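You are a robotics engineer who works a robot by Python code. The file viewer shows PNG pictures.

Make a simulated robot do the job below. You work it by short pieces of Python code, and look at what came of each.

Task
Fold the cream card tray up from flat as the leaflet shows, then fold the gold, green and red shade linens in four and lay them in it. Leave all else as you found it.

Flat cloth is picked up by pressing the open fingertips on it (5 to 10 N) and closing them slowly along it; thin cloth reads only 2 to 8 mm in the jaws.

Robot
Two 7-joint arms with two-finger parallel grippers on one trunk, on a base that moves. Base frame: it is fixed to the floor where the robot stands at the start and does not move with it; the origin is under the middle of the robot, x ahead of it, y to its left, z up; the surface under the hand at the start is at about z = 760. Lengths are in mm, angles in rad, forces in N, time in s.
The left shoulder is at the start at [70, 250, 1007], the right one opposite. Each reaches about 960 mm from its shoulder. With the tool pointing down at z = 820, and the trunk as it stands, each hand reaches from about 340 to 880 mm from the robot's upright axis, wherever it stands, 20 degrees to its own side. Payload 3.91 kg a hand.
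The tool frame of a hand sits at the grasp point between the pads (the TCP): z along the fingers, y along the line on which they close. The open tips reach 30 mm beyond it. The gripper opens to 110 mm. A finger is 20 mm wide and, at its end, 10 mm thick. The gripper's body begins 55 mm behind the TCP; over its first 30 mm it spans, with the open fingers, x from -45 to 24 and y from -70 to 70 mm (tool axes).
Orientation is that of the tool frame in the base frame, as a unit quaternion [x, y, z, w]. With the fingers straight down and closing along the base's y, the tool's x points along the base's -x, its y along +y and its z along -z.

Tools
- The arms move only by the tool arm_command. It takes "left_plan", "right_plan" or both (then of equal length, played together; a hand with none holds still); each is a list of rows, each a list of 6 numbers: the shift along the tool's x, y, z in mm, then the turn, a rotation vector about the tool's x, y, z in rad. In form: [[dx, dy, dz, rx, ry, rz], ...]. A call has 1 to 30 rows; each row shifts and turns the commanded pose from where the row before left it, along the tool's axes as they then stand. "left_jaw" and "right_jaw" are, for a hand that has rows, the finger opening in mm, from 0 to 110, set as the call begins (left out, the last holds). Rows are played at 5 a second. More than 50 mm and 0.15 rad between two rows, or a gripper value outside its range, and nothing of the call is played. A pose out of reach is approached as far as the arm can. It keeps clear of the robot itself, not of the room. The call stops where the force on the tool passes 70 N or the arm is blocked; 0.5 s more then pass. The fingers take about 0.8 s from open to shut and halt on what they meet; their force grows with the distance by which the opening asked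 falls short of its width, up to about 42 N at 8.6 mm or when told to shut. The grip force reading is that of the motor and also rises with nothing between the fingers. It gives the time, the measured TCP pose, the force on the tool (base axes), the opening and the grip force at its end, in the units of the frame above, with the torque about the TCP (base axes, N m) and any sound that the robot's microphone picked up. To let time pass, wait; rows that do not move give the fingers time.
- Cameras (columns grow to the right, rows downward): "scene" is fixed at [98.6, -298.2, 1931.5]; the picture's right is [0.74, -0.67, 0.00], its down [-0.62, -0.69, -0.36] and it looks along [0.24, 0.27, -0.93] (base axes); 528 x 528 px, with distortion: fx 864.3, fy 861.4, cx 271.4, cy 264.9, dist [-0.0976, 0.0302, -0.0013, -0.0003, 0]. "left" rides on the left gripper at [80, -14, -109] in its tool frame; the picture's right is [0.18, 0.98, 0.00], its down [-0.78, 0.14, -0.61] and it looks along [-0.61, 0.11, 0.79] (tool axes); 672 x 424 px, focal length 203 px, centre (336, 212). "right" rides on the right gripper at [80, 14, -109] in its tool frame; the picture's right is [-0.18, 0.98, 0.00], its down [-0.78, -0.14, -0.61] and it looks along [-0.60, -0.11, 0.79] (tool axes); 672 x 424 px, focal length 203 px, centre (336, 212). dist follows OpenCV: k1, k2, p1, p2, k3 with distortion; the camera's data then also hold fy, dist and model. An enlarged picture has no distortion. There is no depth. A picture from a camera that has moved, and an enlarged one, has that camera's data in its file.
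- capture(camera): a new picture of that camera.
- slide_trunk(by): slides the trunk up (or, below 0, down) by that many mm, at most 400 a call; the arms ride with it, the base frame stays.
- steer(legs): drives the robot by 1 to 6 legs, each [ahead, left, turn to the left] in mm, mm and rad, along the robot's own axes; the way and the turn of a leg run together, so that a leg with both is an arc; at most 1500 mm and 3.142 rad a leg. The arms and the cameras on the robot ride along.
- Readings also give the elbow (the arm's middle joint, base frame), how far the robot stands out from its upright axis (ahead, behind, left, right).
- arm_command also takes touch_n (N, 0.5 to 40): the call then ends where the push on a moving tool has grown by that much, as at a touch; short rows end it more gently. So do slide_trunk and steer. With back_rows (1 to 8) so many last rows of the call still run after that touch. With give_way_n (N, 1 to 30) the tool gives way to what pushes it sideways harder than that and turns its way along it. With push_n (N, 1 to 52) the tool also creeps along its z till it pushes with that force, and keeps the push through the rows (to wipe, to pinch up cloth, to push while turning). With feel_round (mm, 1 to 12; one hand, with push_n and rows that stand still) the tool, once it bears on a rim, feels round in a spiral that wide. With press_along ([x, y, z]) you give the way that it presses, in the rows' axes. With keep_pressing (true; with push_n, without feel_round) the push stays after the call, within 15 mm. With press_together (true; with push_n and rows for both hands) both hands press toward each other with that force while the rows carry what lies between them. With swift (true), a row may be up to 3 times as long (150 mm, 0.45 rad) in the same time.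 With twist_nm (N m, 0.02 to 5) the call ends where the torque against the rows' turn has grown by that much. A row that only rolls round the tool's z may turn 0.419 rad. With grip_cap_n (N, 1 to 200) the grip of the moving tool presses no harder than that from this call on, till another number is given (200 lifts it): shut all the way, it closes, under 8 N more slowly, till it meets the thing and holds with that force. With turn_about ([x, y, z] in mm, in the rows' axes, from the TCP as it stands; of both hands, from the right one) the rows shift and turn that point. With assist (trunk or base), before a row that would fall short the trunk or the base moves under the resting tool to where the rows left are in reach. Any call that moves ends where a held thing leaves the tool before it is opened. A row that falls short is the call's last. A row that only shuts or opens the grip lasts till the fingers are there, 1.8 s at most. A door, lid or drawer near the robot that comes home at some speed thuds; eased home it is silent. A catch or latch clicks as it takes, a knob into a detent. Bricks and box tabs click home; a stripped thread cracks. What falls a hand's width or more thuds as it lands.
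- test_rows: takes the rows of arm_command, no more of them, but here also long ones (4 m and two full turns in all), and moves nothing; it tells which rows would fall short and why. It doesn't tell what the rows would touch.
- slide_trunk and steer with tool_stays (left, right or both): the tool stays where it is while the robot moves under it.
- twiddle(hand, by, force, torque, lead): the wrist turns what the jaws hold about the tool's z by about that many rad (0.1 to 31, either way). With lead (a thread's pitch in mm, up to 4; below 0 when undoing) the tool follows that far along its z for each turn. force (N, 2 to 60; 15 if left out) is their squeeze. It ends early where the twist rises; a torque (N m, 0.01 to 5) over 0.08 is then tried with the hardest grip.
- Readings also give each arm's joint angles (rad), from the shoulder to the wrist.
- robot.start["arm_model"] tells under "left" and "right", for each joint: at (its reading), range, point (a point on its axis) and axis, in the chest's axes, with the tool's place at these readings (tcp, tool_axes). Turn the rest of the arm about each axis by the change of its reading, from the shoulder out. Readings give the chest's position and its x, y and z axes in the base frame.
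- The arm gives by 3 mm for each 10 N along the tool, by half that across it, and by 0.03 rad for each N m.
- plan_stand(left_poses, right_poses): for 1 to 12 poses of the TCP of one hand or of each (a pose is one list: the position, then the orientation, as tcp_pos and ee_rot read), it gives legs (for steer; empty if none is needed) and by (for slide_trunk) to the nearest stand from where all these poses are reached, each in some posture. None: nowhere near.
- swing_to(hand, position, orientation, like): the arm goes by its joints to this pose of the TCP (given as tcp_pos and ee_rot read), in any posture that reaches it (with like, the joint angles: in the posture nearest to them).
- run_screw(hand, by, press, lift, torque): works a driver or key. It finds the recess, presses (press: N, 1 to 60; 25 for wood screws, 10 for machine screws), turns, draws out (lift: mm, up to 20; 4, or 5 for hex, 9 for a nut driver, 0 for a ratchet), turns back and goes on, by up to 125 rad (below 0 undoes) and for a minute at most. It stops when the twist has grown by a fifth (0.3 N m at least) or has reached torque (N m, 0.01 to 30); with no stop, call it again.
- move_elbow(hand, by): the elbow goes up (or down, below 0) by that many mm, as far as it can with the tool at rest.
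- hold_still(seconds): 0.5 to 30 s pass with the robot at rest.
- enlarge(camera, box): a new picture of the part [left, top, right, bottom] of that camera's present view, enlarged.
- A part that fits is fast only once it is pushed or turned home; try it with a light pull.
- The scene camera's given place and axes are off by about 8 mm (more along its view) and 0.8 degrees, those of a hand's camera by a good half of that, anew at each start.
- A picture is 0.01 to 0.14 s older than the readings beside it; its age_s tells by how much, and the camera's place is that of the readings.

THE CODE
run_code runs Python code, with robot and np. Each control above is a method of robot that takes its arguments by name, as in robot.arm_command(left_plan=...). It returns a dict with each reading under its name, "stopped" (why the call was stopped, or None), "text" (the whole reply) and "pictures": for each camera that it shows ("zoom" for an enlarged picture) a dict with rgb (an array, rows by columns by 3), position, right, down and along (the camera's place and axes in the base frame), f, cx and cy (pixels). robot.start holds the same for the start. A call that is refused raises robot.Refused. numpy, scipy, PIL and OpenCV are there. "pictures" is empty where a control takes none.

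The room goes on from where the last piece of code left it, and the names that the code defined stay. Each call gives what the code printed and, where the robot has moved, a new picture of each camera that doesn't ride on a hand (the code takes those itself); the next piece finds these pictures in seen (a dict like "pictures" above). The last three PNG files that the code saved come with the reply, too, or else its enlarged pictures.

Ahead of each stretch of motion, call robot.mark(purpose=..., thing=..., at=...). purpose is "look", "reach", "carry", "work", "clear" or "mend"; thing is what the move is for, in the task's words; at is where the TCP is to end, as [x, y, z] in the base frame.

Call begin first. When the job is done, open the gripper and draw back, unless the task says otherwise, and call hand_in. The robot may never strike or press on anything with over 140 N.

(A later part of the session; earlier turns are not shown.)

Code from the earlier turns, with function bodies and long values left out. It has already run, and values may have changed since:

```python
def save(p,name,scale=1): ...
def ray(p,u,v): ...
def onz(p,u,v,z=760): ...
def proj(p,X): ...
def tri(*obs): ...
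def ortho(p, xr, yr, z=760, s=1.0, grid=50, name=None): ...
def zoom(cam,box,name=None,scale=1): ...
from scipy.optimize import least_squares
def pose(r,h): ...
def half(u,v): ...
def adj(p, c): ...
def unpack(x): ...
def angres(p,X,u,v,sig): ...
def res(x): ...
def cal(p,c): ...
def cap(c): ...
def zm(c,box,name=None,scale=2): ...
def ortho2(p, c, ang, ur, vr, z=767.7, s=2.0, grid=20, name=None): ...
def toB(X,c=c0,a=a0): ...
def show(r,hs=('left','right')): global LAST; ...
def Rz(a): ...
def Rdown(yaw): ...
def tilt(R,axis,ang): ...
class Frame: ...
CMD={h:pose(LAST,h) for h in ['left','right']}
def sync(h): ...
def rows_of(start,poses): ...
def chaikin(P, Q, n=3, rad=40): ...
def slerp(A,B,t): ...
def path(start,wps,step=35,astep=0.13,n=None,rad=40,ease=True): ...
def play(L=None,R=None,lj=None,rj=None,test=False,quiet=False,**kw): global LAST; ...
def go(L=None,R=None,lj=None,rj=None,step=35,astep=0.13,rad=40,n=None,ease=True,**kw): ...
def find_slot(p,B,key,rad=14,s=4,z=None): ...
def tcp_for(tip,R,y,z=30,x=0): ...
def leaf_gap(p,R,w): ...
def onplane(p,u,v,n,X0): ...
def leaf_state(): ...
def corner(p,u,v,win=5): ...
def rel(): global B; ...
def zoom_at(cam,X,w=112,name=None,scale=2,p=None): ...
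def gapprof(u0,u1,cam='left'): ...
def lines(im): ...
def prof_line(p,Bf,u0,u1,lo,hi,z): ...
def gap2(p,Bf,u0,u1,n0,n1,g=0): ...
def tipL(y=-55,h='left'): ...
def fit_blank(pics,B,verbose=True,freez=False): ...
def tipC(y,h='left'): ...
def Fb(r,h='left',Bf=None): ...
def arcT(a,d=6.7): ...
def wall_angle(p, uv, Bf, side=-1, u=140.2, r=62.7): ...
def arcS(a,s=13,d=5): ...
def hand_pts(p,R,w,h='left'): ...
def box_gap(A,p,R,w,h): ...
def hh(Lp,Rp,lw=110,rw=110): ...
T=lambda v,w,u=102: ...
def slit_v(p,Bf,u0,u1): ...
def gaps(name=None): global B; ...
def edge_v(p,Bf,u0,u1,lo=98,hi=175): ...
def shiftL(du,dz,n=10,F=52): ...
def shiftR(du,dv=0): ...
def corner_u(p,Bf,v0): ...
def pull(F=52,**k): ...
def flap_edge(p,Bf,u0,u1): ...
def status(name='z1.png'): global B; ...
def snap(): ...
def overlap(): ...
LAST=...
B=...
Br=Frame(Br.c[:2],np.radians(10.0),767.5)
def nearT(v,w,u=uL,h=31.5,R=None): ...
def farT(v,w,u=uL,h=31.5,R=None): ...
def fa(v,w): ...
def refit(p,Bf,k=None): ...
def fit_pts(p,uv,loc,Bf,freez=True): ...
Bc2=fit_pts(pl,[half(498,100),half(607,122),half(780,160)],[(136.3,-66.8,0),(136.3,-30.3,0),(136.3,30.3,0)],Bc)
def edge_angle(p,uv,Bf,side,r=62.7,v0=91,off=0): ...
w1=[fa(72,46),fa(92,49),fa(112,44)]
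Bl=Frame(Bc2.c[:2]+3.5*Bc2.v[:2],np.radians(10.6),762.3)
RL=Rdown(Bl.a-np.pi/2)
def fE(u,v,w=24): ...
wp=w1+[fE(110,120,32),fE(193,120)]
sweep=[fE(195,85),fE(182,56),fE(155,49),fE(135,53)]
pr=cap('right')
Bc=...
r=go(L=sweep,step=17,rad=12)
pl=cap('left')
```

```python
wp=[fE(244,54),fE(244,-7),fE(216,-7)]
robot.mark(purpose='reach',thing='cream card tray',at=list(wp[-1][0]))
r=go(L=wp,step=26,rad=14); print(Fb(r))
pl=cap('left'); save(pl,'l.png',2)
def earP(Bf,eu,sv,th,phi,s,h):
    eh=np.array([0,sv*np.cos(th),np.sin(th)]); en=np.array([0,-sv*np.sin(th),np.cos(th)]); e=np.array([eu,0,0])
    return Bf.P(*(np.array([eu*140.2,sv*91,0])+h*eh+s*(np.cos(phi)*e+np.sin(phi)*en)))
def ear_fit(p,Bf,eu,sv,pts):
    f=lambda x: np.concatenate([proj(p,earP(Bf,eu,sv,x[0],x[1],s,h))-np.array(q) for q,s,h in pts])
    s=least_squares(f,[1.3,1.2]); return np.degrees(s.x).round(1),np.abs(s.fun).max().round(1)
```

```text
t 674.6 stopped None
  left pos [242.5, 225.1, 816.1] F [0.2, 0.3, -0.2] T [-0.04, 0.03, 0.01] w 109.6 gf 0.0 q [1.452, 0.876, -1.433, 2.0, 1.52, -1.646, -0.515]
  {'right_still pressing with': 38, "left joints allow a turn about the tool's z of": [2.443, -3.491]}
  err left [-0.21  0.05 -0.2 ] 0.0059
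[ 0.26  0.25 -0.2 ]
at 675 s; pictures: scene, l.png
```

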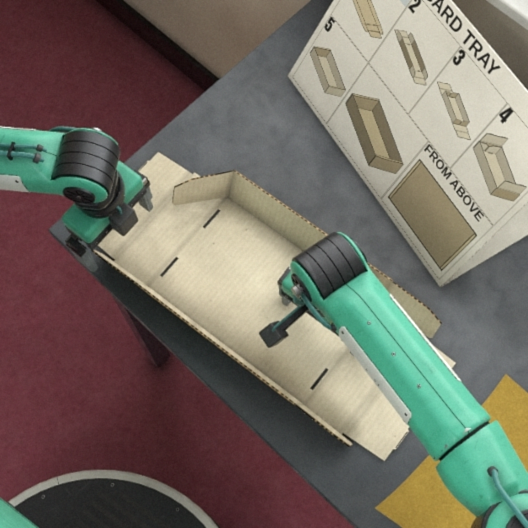

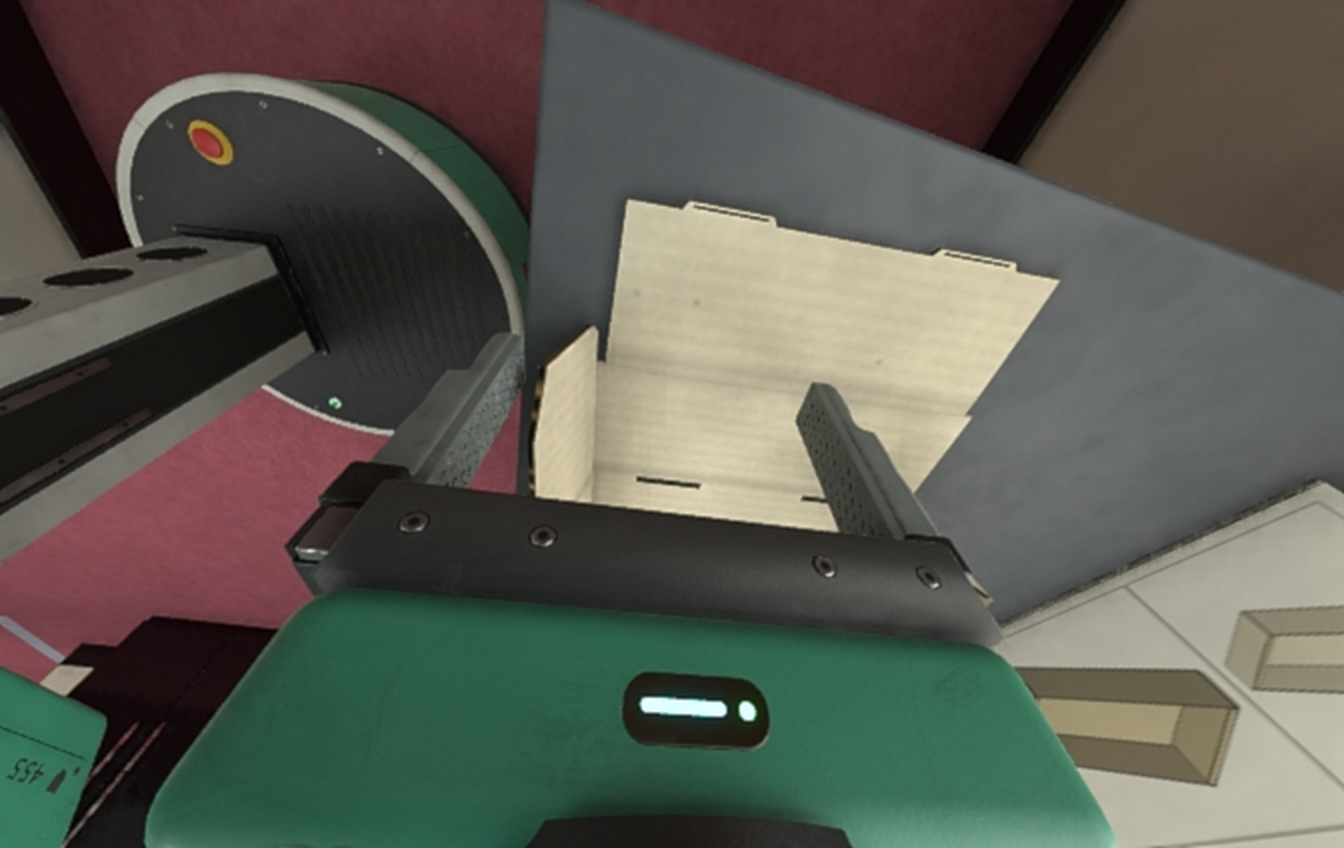

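```python
ps=cap('scene'); B=fit_blank([ps],B); z=zoom_at('scene',B.P(160,40,30),w=132,name='z.png',p=ps)
wp=[fE(214,30),fE(205,54),fE(175,56.2),fE(112,56.2)]
robot.mark(purpose='work',thing='cream card tray',at=list(wp[-1][0]))
r=go(L=wp,step=17,rad=12); print(Fb(r))
pl=cap('left'); save(pl,'l.png',2); pr=cap('right'); save(pr,'r.png',2)
```

```text
blank [342.09  23.09] 10.46 z 766.5 n 3 res 0.55
t 677.2 stopped None
  left pos [323.8, 134.7, 816.1] F [0.0, 1.8, 0.0] T [0.08, 0.09, 0.01] w 109.6 gf 0.1 q [1.478, 0.565, -1.452, 1.752, 1.504, -1.656, -0.452]
  {'right_still pressing with': 38, "left joints allow a turn about the tool's z of": [2.443, -3.491]}
  err left [-0.16  0.25 -0.2 ] 0.0059
[1.77 0.33 0.  ]
at 677 s; pictures: scene, z.png, l.png, r.png
```

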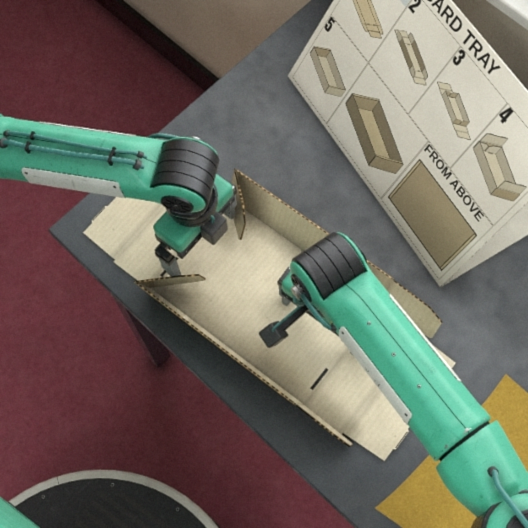

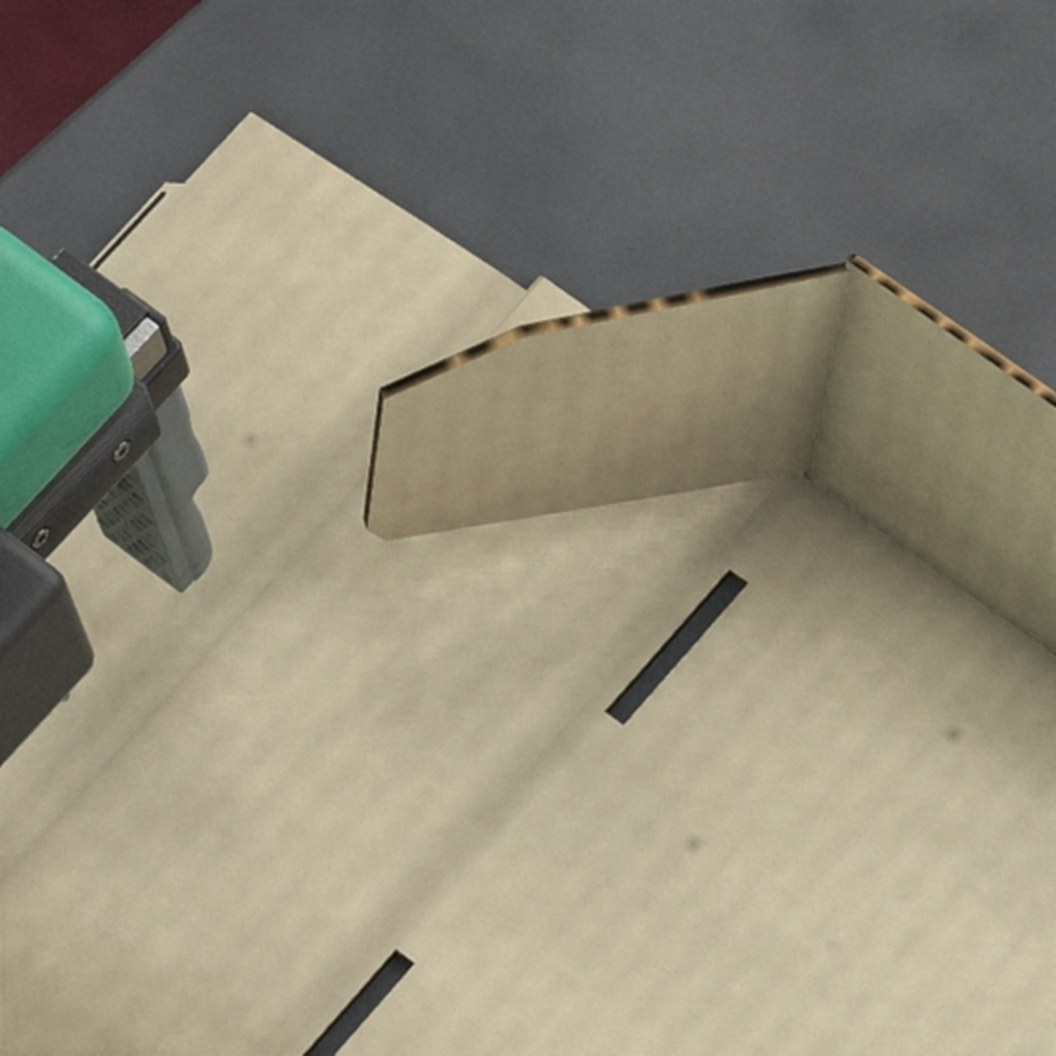

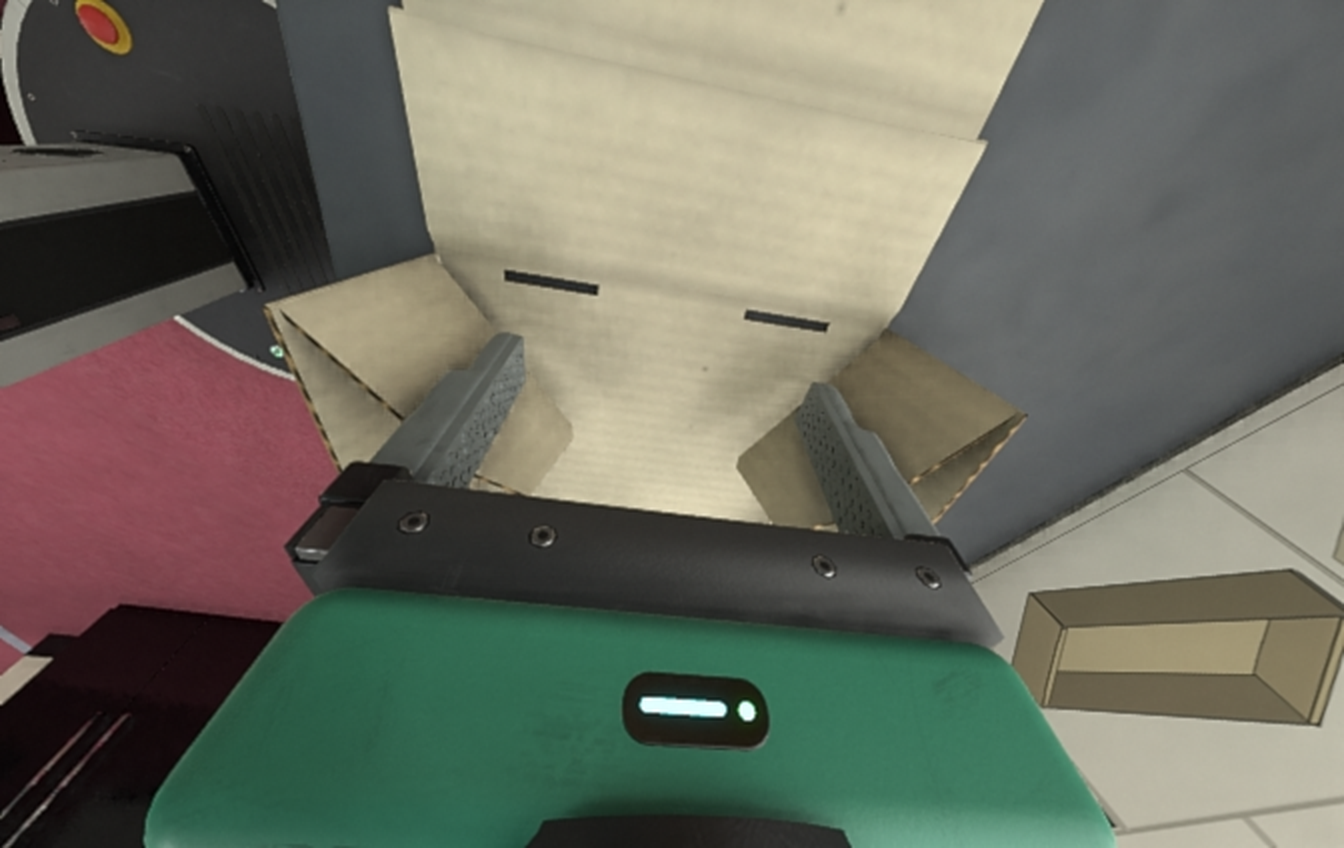

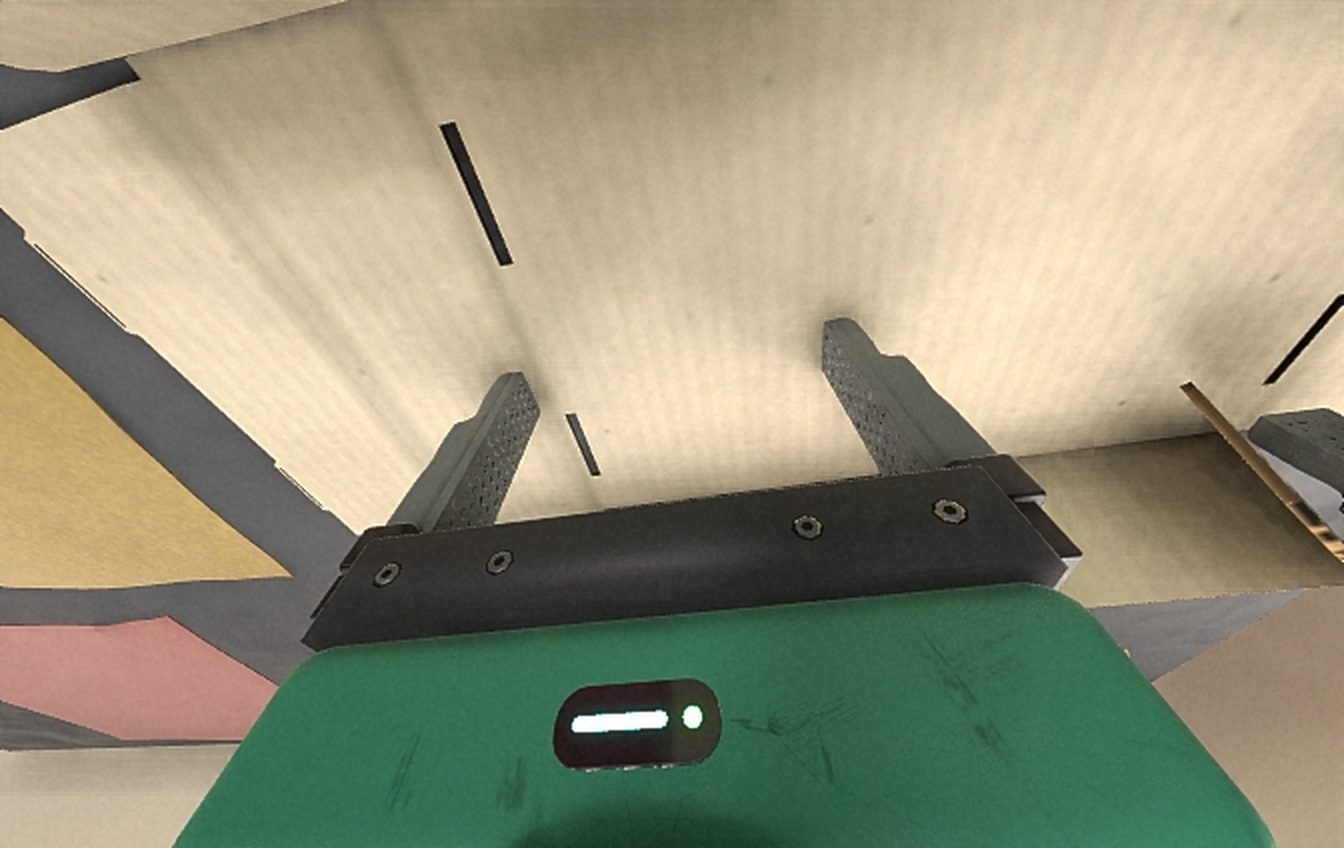

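```python
print('rest far ear',ear_fit(z,B,1,1,[(half(850,266),0,61),(half(382,394),86.4,45),(half(520,333),62,56)]))
print('near',ear_fit(pl,Bc,1,-1,[(half(275,309),0,61),(half(573,428),86.4,8)]))
print('far',ear_fit(pl,Bc,1,1,[(half(1021,416),0,61),(half(738,463),86.4,8)]))
```

```text
rest far ear (array([72.8, 57.7]), np.float64(3.9))
near (array([ 76.8, 135.4]), np.float64(3.2))
far (array([ 71.8, 138.5]), np.float64(1.4))
at 677 s; pictures: none, as the robot has not moved
```

```python
r=go(L=[fE(88,56.2)],step=6,rad=0,ease=False,touch_n=3); print(Fb(r),Bl.inv(tipL(56.2)))
pl=cap('left'); save(pl,'l.png',2)
```

```text
t 678.7 stopped None
  left pos [328.1, 110.1, 815.9] F [0.3, -0.3, 0.7] T [0.01, 0.1, -0.03] w 109.5 gf 0.1 q [1.477, 0.51, -1.45, 1.735, 1.499, -1.66, -0.417]
  {'right_still pressing with': 38, "left joints allow a turn about the tool's z of": [2.443, -3.491]}
  err left [-0.28 -0.76 -0.4 ] 0.0059
[-0.35  0.24  0.7 ] [87.1  55.8  23.61]
at 679 s; pictures: scene, l.png
```

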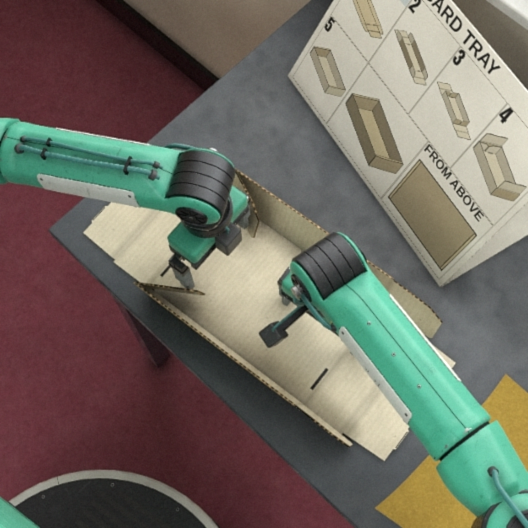

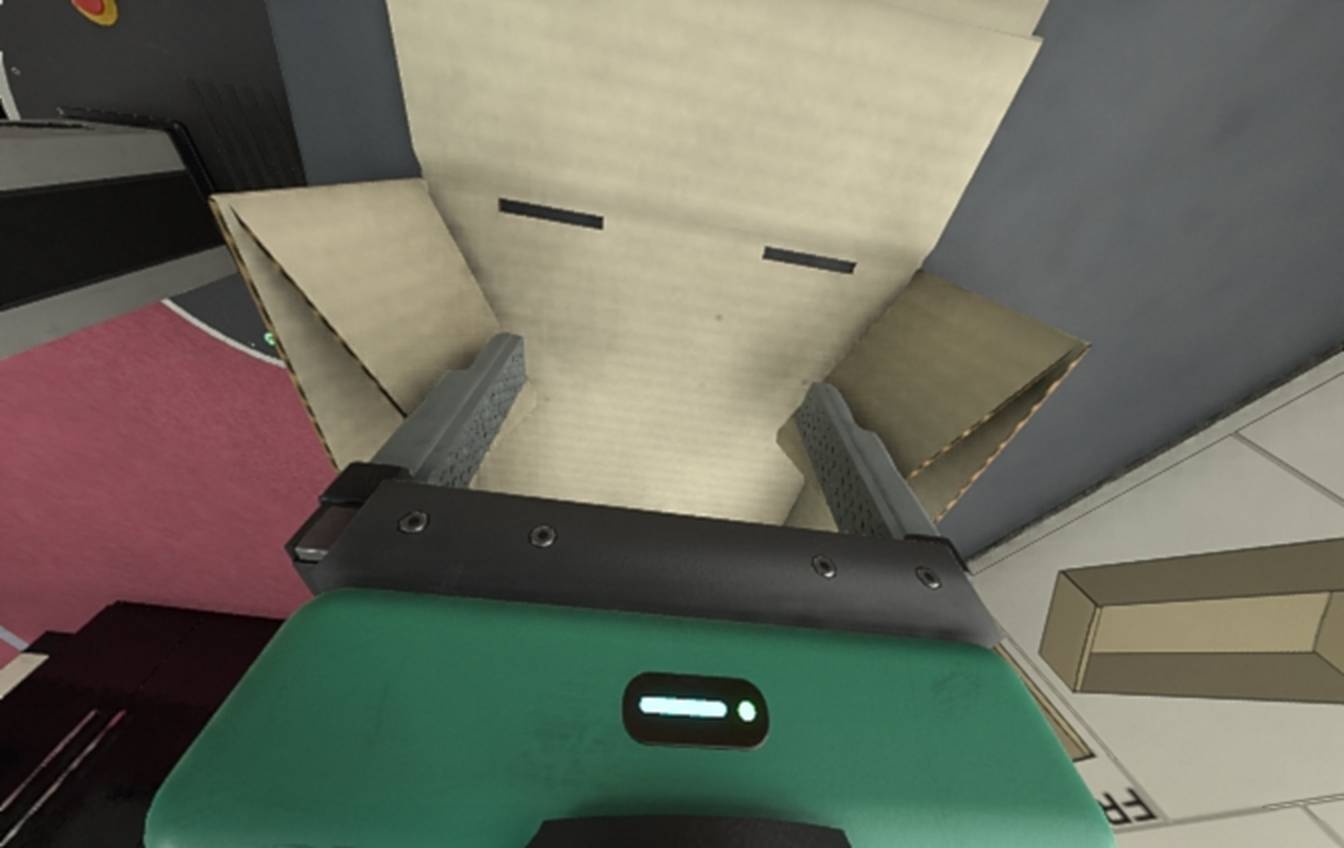

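```python
robot.mark(purpose='work',thing='cream card tray',at=list(fE(88,56.2,0)[0]))
r=go(L=[fE(88,56.2,3)],step=12,rad=0)
r=robot.arm_command(left_plan=[[0]*6]*4,push_n=36,keep_pressing=True); show(r)
def unpress(h,F,k=0.38):
    p,Q=pose(LAST,h); CMD[h]=(p-[0,0,k*F],CMD[h][1])
pr=cap('right')
Br=fit_pts(pr,[half(448,124),half(507,264),half(572,415),half(595,474),half(1270,383)],[(-136.3,-66.8,0),(-136.3,-30.3,0),(-136.3,30.3,0),(-136.3,66.8,0),(136.3,30.3,0)],Br) if False else fit_blank([pr],Br,freez=True)
Br=Frame(Br.c[:2],Br.a,766.5); RR=Rdown(Br.a-np.pi/2); Rr=Rdown(Br.a)
def gE(u,v,w=24): return (tcp_for(Br.P(-u,v,w),RR,56.2),RR)
p0=pose(LAST,'right')[0]; print(Br.inv(p0))
wp=[(p0+[0,0,30],Rr),(Br.P(-112,24,100),Rdown(Br.a-0.2)),(Br.P(-185,60,106),Rdown(Br.a-1.45)),gE(193,120,60),gE(193,120)]
sweep=[gE(195,85),gE(182,56),gE(155,49),gE(135,53)]
rest=[gE(244,54),gE(244,-7),gE(216,-7),gE(214,30),gE(205,54),gE(175,56.2),gE(88,56.2)]
Lp=pose(LAST,'left'); old=CMD['right']
print([hh(Lp,s) for s in path(CMD['right'],wp+sweep+rest,step=45,astep=0.3,rad=10)])
t=go(R=wp+sweep+rest,rad=10,test=True)
```

```text
t 679.9 stopped None
  left pos [327.9, 110.7, 794.7] F [0.6, 0.2, 0.2] T [-0.02, 0.07, 0.03] w 109.5 gf 0.1 q [1.445, 0.513, -1.466, 1.733, 1.468, -1.634, -0.421]
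  {'right_still pressing with': 38, "left joints allow a turn about the tool's z of": [2.443, -3.491]}
  err left [-0.48 -0.16 -0.6 ] 0.0059
t 681.0 stopped None
  left pos [328.3, 110.4, 792.1] F [-0.1, 3.2, 33.8] T [-0.04, 0.5, 0.0] w 109.5 gf 0.1 q [1.435, 0.51, -1.464, 1.721, 1.466, -1.63, -0.431]
  right pos [377.2, -60.6, 795.8] F [1.4, -2.1, 37.6] T [-0.42, 0.07, 0.33] w 109.9 gf 0.1 q [1.566, 0.501, -1.623, 1.705, -1.593, 1.518, -1.873]
  {'left_mean force': [0.35, 1.74, 18.41], 'left_still pressing with': 36, 'right_mean force': [-0.04, -2.44, 36.05], 'right_still pressing with': 38, "left joints allow a turn about the tool's z of": [2.443, -3.491]}
blank [342.64  26.35] 10.32 z 769.3 n 2 res 0.06
[-91.74  18.43  29.3 ]
[52, 63, 81, 88, 93, 108, 127, 127, 117, 76, 113, 156, 177, 166, 148, 126, 83, 41, 21]
every row is in reach
at 681 s; pictures: scene
```

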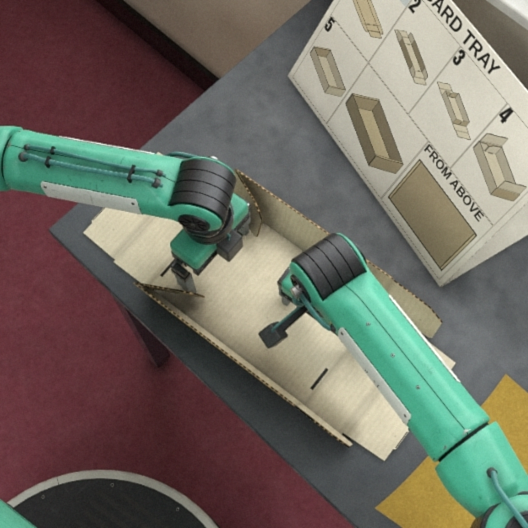

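```python
unpress('right',37.6)
robot.mark(purpose='reach',thing='cream card tray',at=list(wp[-1][0]))
r=go(R=wp,step=30,astep=0.14,rad=22); sync('right'); print(Br.inv(tipL(56.2,'right')))
pr=cap('right'); save(pr,'r.png',2)
```

```text
t 685.0 stopped None
  right pos [441.4, -153.4, 815.6] F [0.0, -0.4, -0.6] T [0.04, 0.01, 0.01] w 110.0 gf 0.1 q [1.623, 0.677, -1.644, 1.646, -1.538, 1.529, -0.539]
  {'left_still pressing with': 36, "right joints allow a turn about the tool's z of": [3.491, -2.443]}
  err right [ 1.42 -1.3  -4.9 ] 0.0048
[-194.76  121.2    19.16]
at 685 s; pictures: scene, r.png
```

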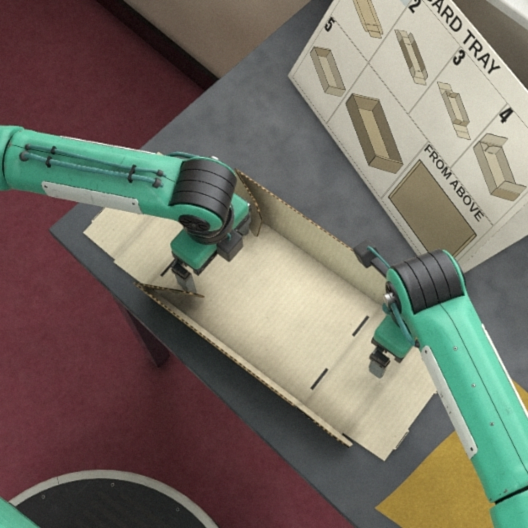

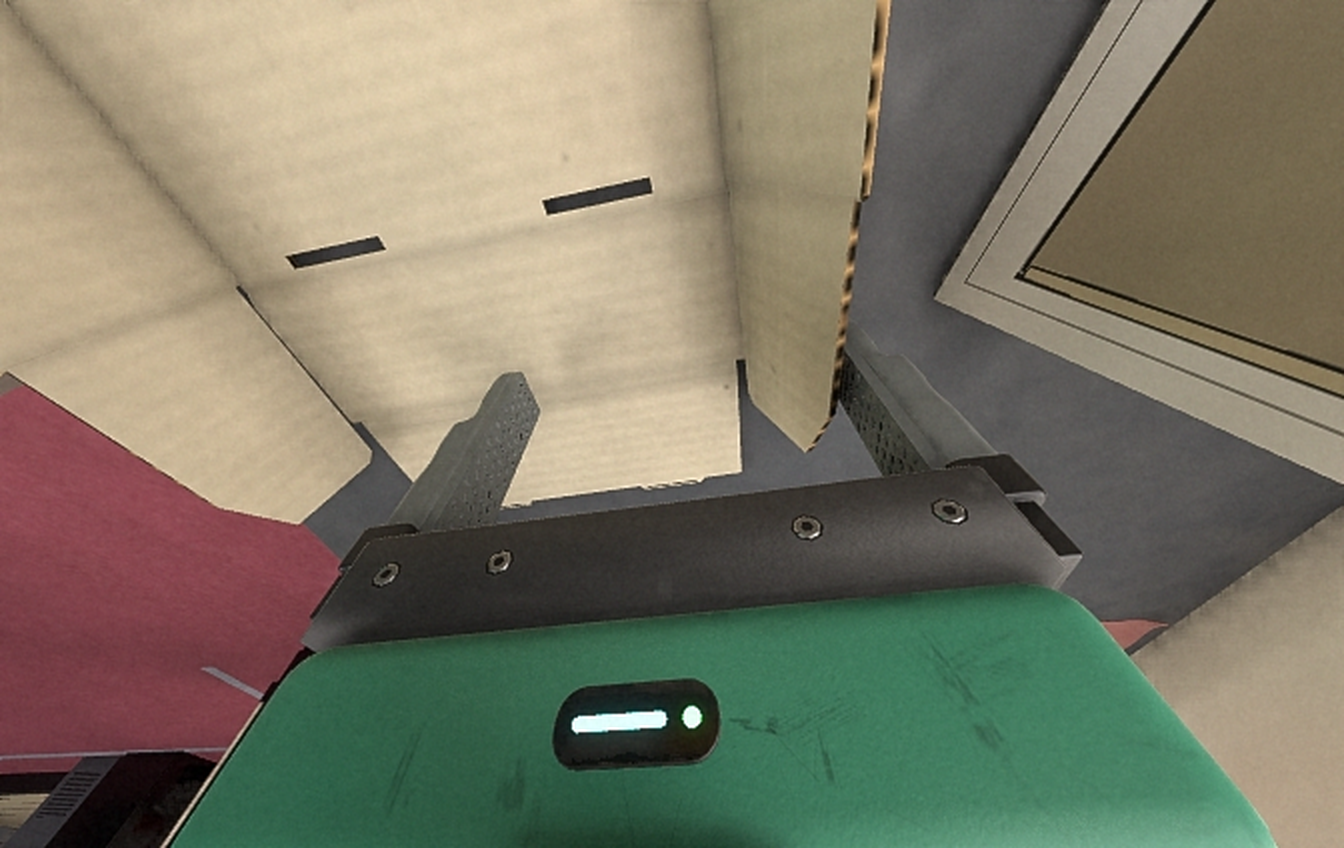

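```python
x=fit_blank([pr],Br,freez=True)
robot.mark(purpose='work',thing='cream card tray',at=list(sweep[-1][0]))
r=go(R=sweep,step=18,rad=12,quiet=True); print(r['stopped'],Fb(r,'right',Br))
robot.mark(purpose='reach',thing='cream card tray',at=list(rest[2][0]))
r=go(R=rest[:3],step=27,rad=14,quiet=True); print(r['stopped'],Fb(r,'right',Br))
pr=cap('right'); save(pr,'r0.png',2)
robot.mark(purpose='work',thing='cream card tray',at=list(rest[-1][0]))
r=go(R=rest[3:],step=17,rad=12); print(Fb(r,'right',Br))
pr=cap('right'); save(pr,'r.png',2)
```

```text
blank [343.88  28.58] 10.5 z 768.7 n 2 res 0.04
None [-1.23  0.08 -0.3 ]
None [-0.41  0.03 -0.5 ]
t 691.9 stopped None
  right pos [357.5, -59.8, 821.1] F [0.1, -1.5, -0.4] T [0.01, -0.01, 0.01] w 110.0 gf 0.1 q [1.628, 0.508, -1.63, 1.768, -1.529, 1.532, -0.25]
  {'left_still pressing with': 36, "right joints allow a turn about the tool's z of": [3.316, -2.618]}
  err right [-0.9   0.43  0.6 ] 0.0042
[-1.49 -0.17 -0.4 ]
at 692 s; pictures: scene, r0.png, r.png
```

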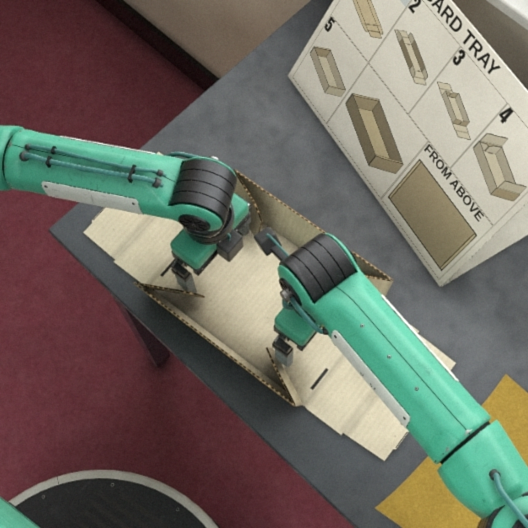

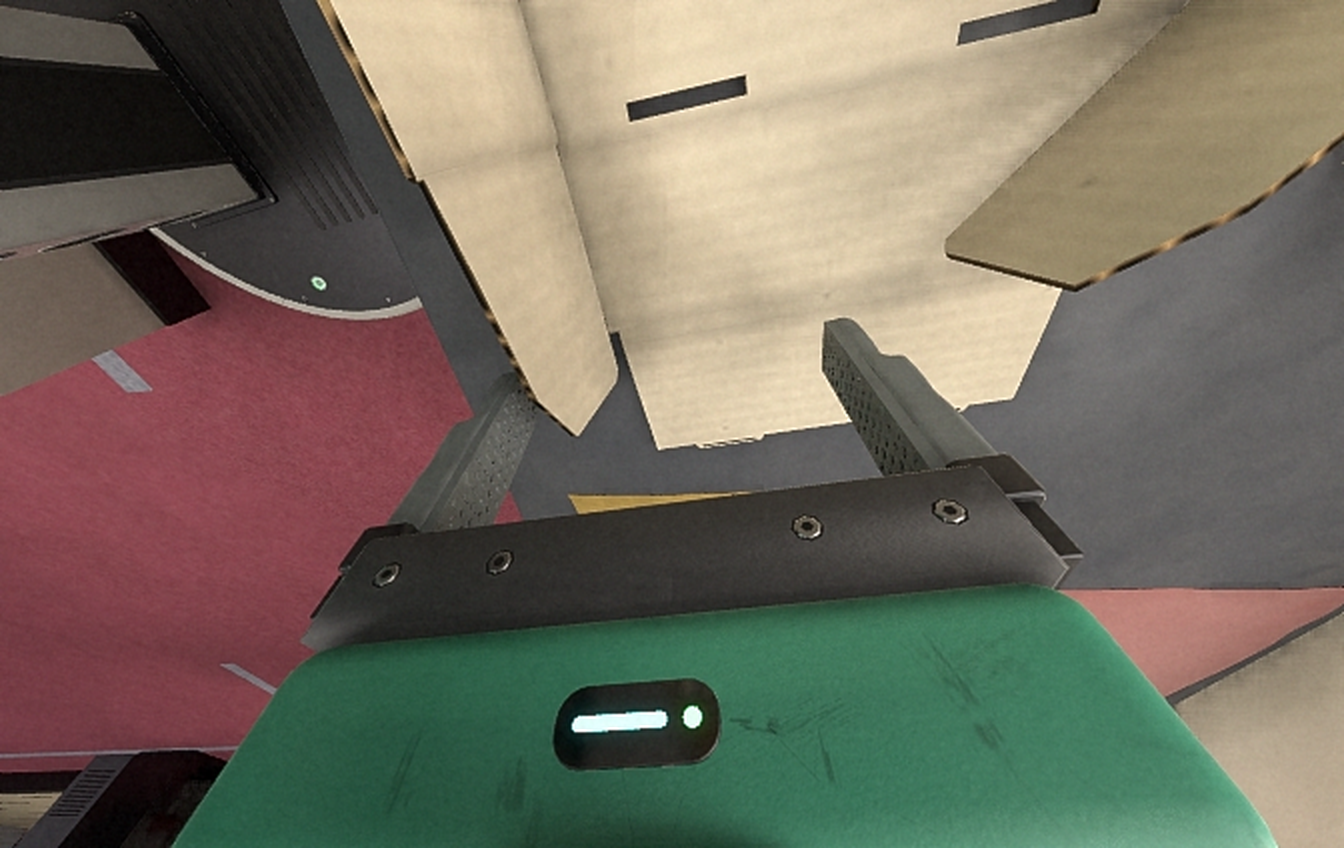

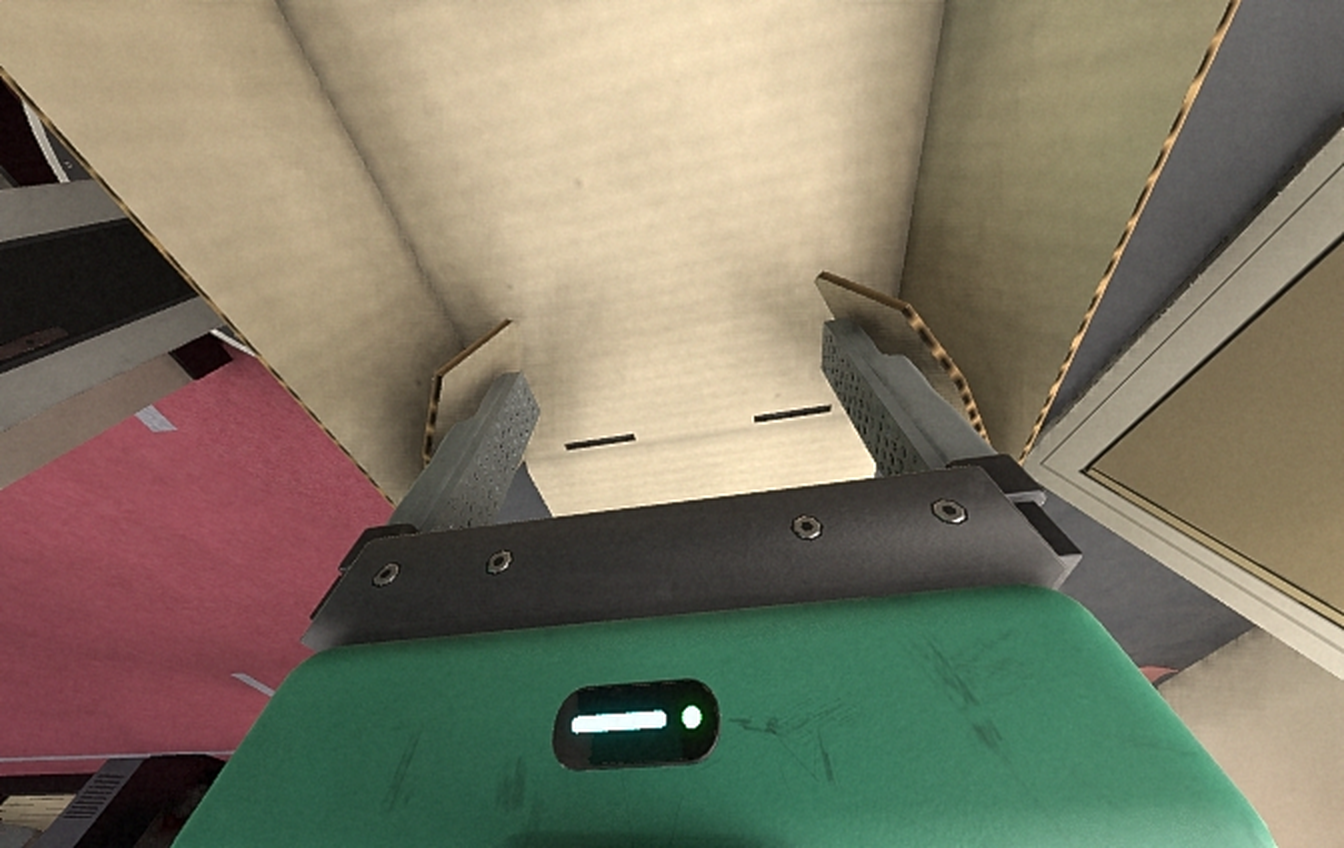

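```python
Br=Frame(x.c[:2]*0.5+Br.c[:2]*0.5,np.radians(10.45),767.3); Rr=Rdown(Br.a); RR=Rdown(Br.a-np.pi/2)
def endR(Bf,eu,al):
    # closing along u, camera toward the robot; al>0: outer finger lower
    R0=Rdown(Bf.a); R=tilt(R0,Bf.v,al)
    if (R@[0,eu,0])[2]*al>0: R=tilt(R0,Bf.v,-al)
    return R
def Ot(Bf,eu,U,w,al,g,v=0): R=endR(Bf,eu,al); return (tcp_for(Bf.P(eu*U,v,w),R,eu*(g/2+1)),R)
def It(Bf,eu,U,w,al,g,v=0): R=endR(Bf,eu,al); return (tcp_for(Bf.P(eu*U,v,w),R,-eu*(g/2+1)),R)
def tipUW(h,Bf,eu,g,outer=True):
    q=Bf.inv(tipL((1 if outer else -1)*eu*(g/2+1),h)); return np.array([eu*q[0],q[2],q[1]]).round(1)
al0=np.radians(3.6)
w1=[gE(190,56.2)]
w2=[(Br.P(-228,0,52),Rdown(Br.a-1.0)),Ot(Br,-1,281,14,al0,70),Ot(Br,-1,280,3,al0,70)]
t=go(R=w1+w2,rad=10,test=True)
robot.mark(purpose='reach',thing='cream card tray',at=list(w2[-1][0]))
r=go(R=w1,step=28,quiet=True)
r=go(R=w2,rj=70,step=25,astep=0.145,rad=8); print(tipUW('right',Br,-1,70),tipUW('right',Br,-1,70,False))
pr=cap('right'); save(pr,'r.png',2); zoom_at('right',Br.P(-276,0,0),w=112,name='z.png',p=pr)
```

```text
every row is in reach
t 696.3 stopped None
  right pos [387.0, -214.9, 802.5] F [-0.1, -0.2, -0.7] T [0.03, 0.0, 0.02] w 70.0 gf 0.1 q [1.562, 0.897, -1.606, 1.894, -1.559, 1.478, -2.087]
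  {'left_still pressing with': 36, "right joints allow a turn about the tool's z of": [5.061, -0.873]}
  err right [-0.87 -0.49 -0.  ] 0.0021
[280.3   3.   -1. ] [208.5   7.5  -0.9]
at 696 s; pictures: scene, r.png, z.png
```

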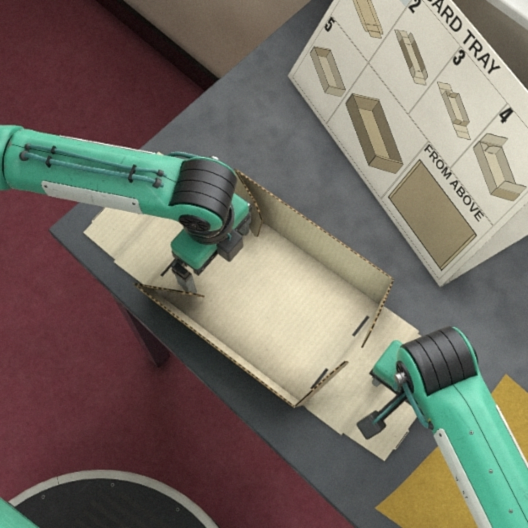

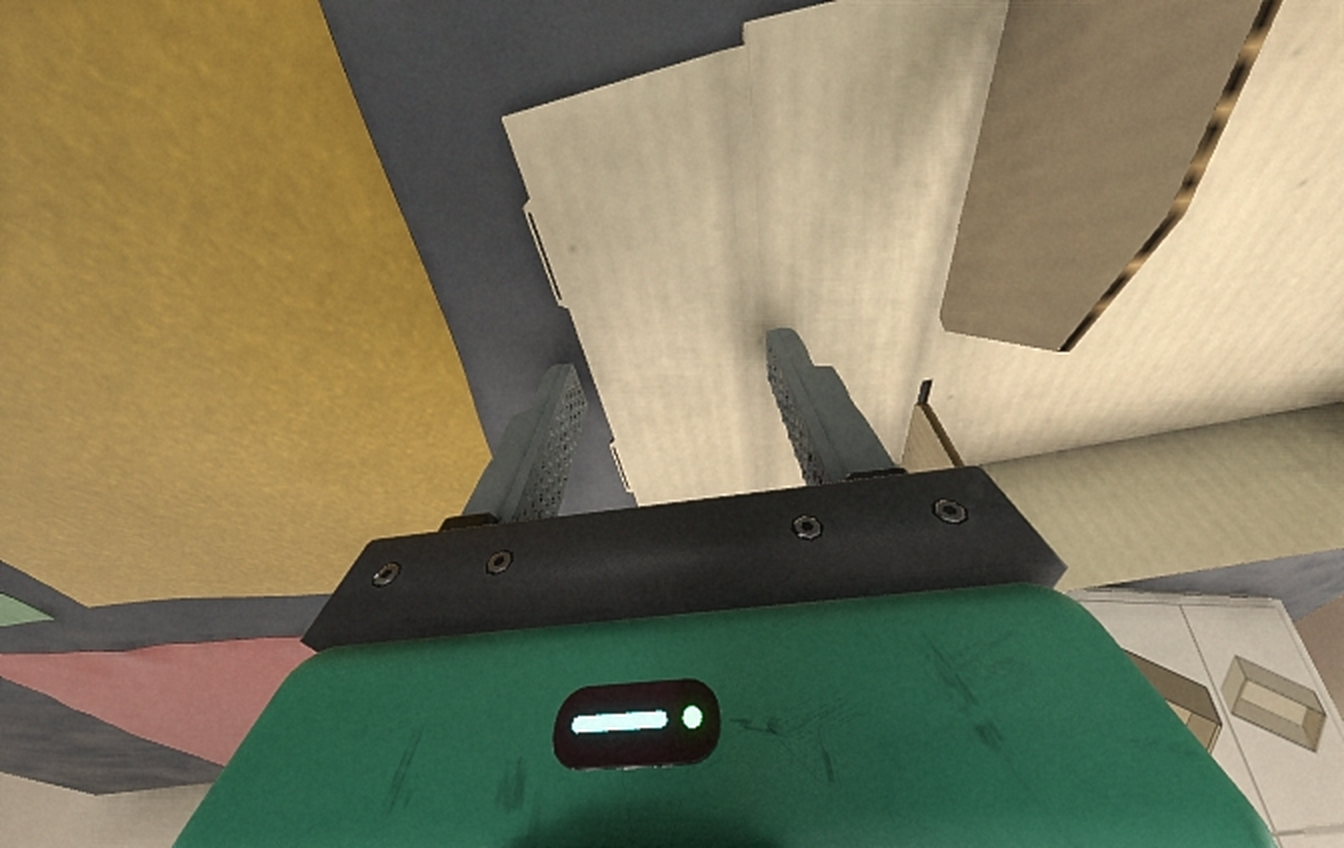

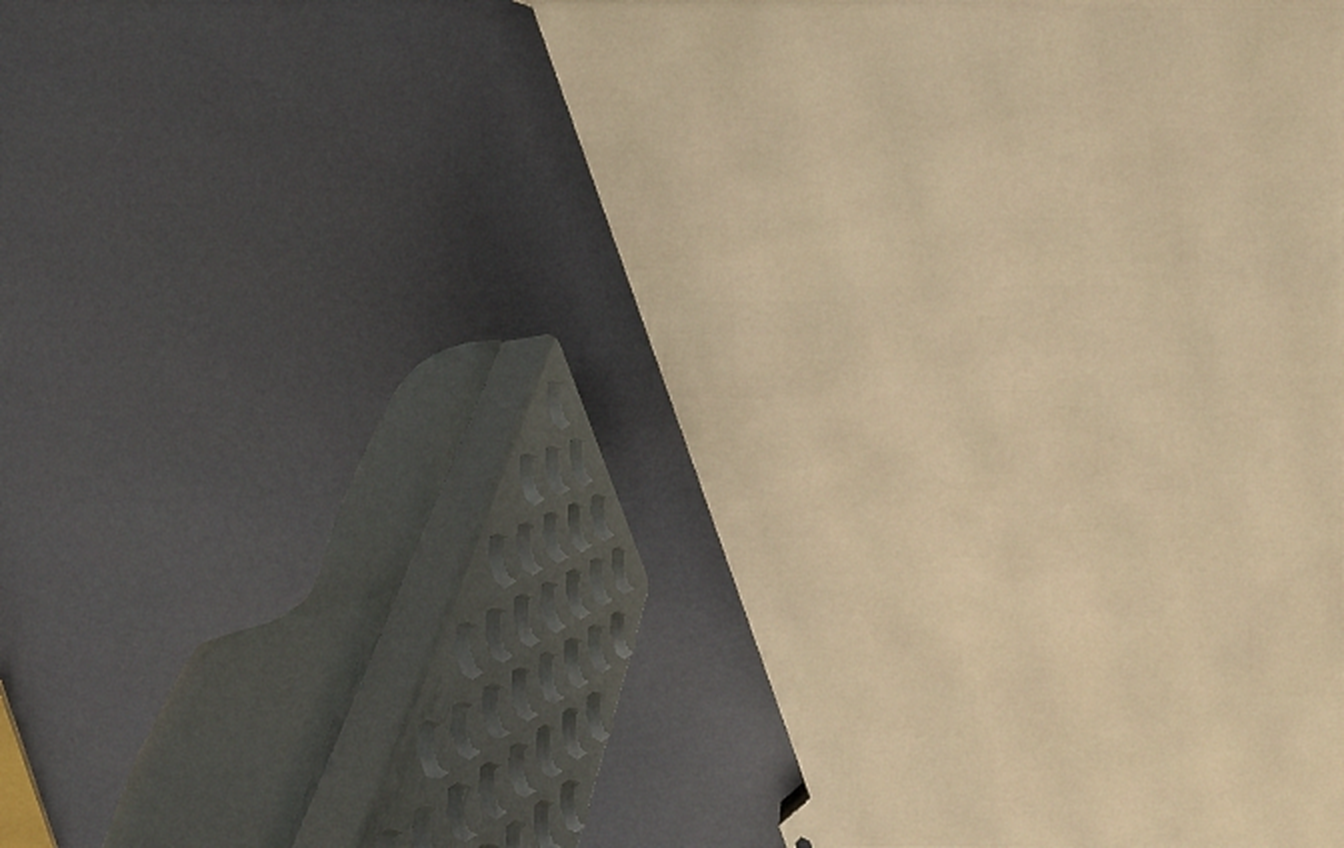

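```python
r=go(R=[Ot(Br,-1,279,-7,al0,70)],step=5,rad=0,ease=False,touch_n=2.5,quiet=True); a=tipUW('right',Br,-1,70); print(r['stopped'] is not None,a,Fb(r,'right',Br))
wt=a[1]
if r['stopped']:
    r=go(R=[Ot(Br,-1,268,wt,al0,70)],step=5,rad=0,ease=False,touch_n=3,quiet=True); a=tipUW('right',Br,-1,70); print(r['stopped'] is not None,a,Fb(r,'right',Br))
pr=cap('right'); zoom_at('right',Br.P(-276,0,0),w=112,name='z.png',p=pr)
```

```text
True [279.6  -3.4  -1. ] [-0.18 -0.13 -0.7 ]
True [276.5  -3.6  -1.1] [-0.93 -0.48 -1.  ]
at 699 s; pictures: scene, z.png
```

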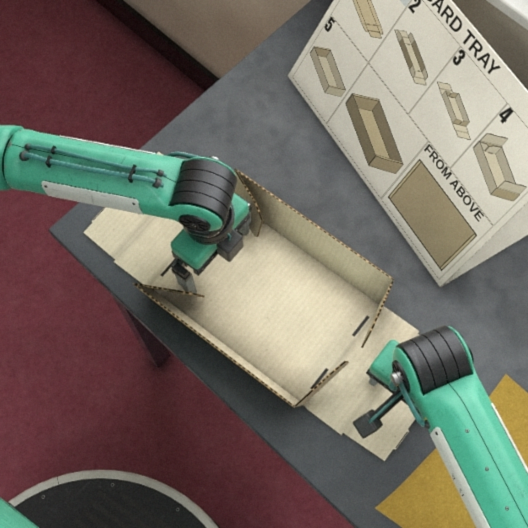

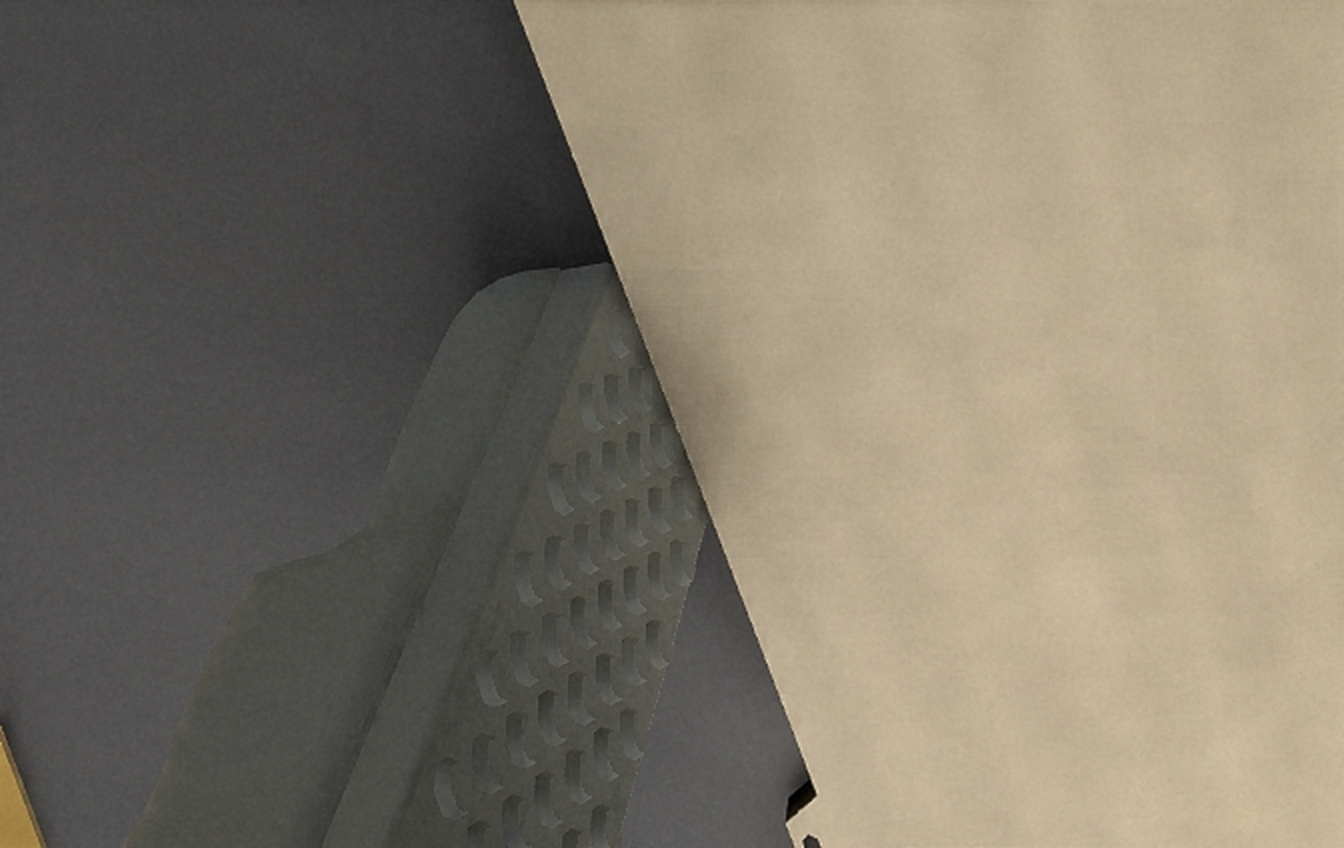

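```python
U0,W0=a[0]-130.4,a[1]
def arcO(Bf,eu,e,r,al=al0,g=70): e=np.radians(e); return Ot(Bf,eu,U0+r*np.cos(e),W0+r*np.sin(e),al,g)
S=[arcO(Br,-1,e,rr) for e,rr in [(-0.1,128),(-0.1,126.8),(1.5,126.6),(5,126.3),(11,124.8),(19,122.8),(28,121),(37,120),(46,119.3),(54,118.8),(60,118.5)]]
robot.mark(purpose='work',thing='cream card tray',at=list(arcO(Br,-1,100,105)[0]))
r=play(R=S); print(Fb(r,'right',Br),tipUW('right',Br,-1,70)); show(r)
pr=cap('right'); save(pr,'r.png',2); zoom_at('right',tipL(-36,'right'),w=168,name='z.png',p=pr); zoom_at('scene',B.P(-180,0,50),w=176,name='z2.png')
```

```text
t 701.3 stopped None
  right pos [373.9, -141.4, 899.2] F [-0.2, -0.1, -1.0] T [0.03, -0.02, 0.0] w 70.0 gf 0.0 q [1.693, 0.728, -1.52, 1.841, -1.421, 1.606, -1.963]
  {'left_still pressing with': 36, "right joints allow a turn about the tool's z of": [5.061, -1.047]}
  err right [-0.43 -0.4   0.67] 0.0129
[-0.06 -0.21 -1.  ] [205.3  99.3  -0.3]
t 701.3 stopped None
  left pos [329.1, 110.1, 792.0] F [-5.4, 3.5, 36.1] T [0.02, 0.43, 0.07] w 109.5 gf 0.1 q [1.436, 0.511, -1.466, 1.728, 1.464, -1.63, -0.424]
  right pos [373.9, -141.4, 899.2] F [-0.2, -0.1, -1.0] T [0.03, -0.02, 0.0] w 70.0 gf 0.0 q [1.693, 0.728, -1.52, 1.841, -1.421, 1.606, -1.963]
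  {'left_still pressing with': 36, "right joints allow a turn about the tool's z of": [5.061, -1.047]}
at 701 s; pictures: scene, r.png, z.png, z2.png
```

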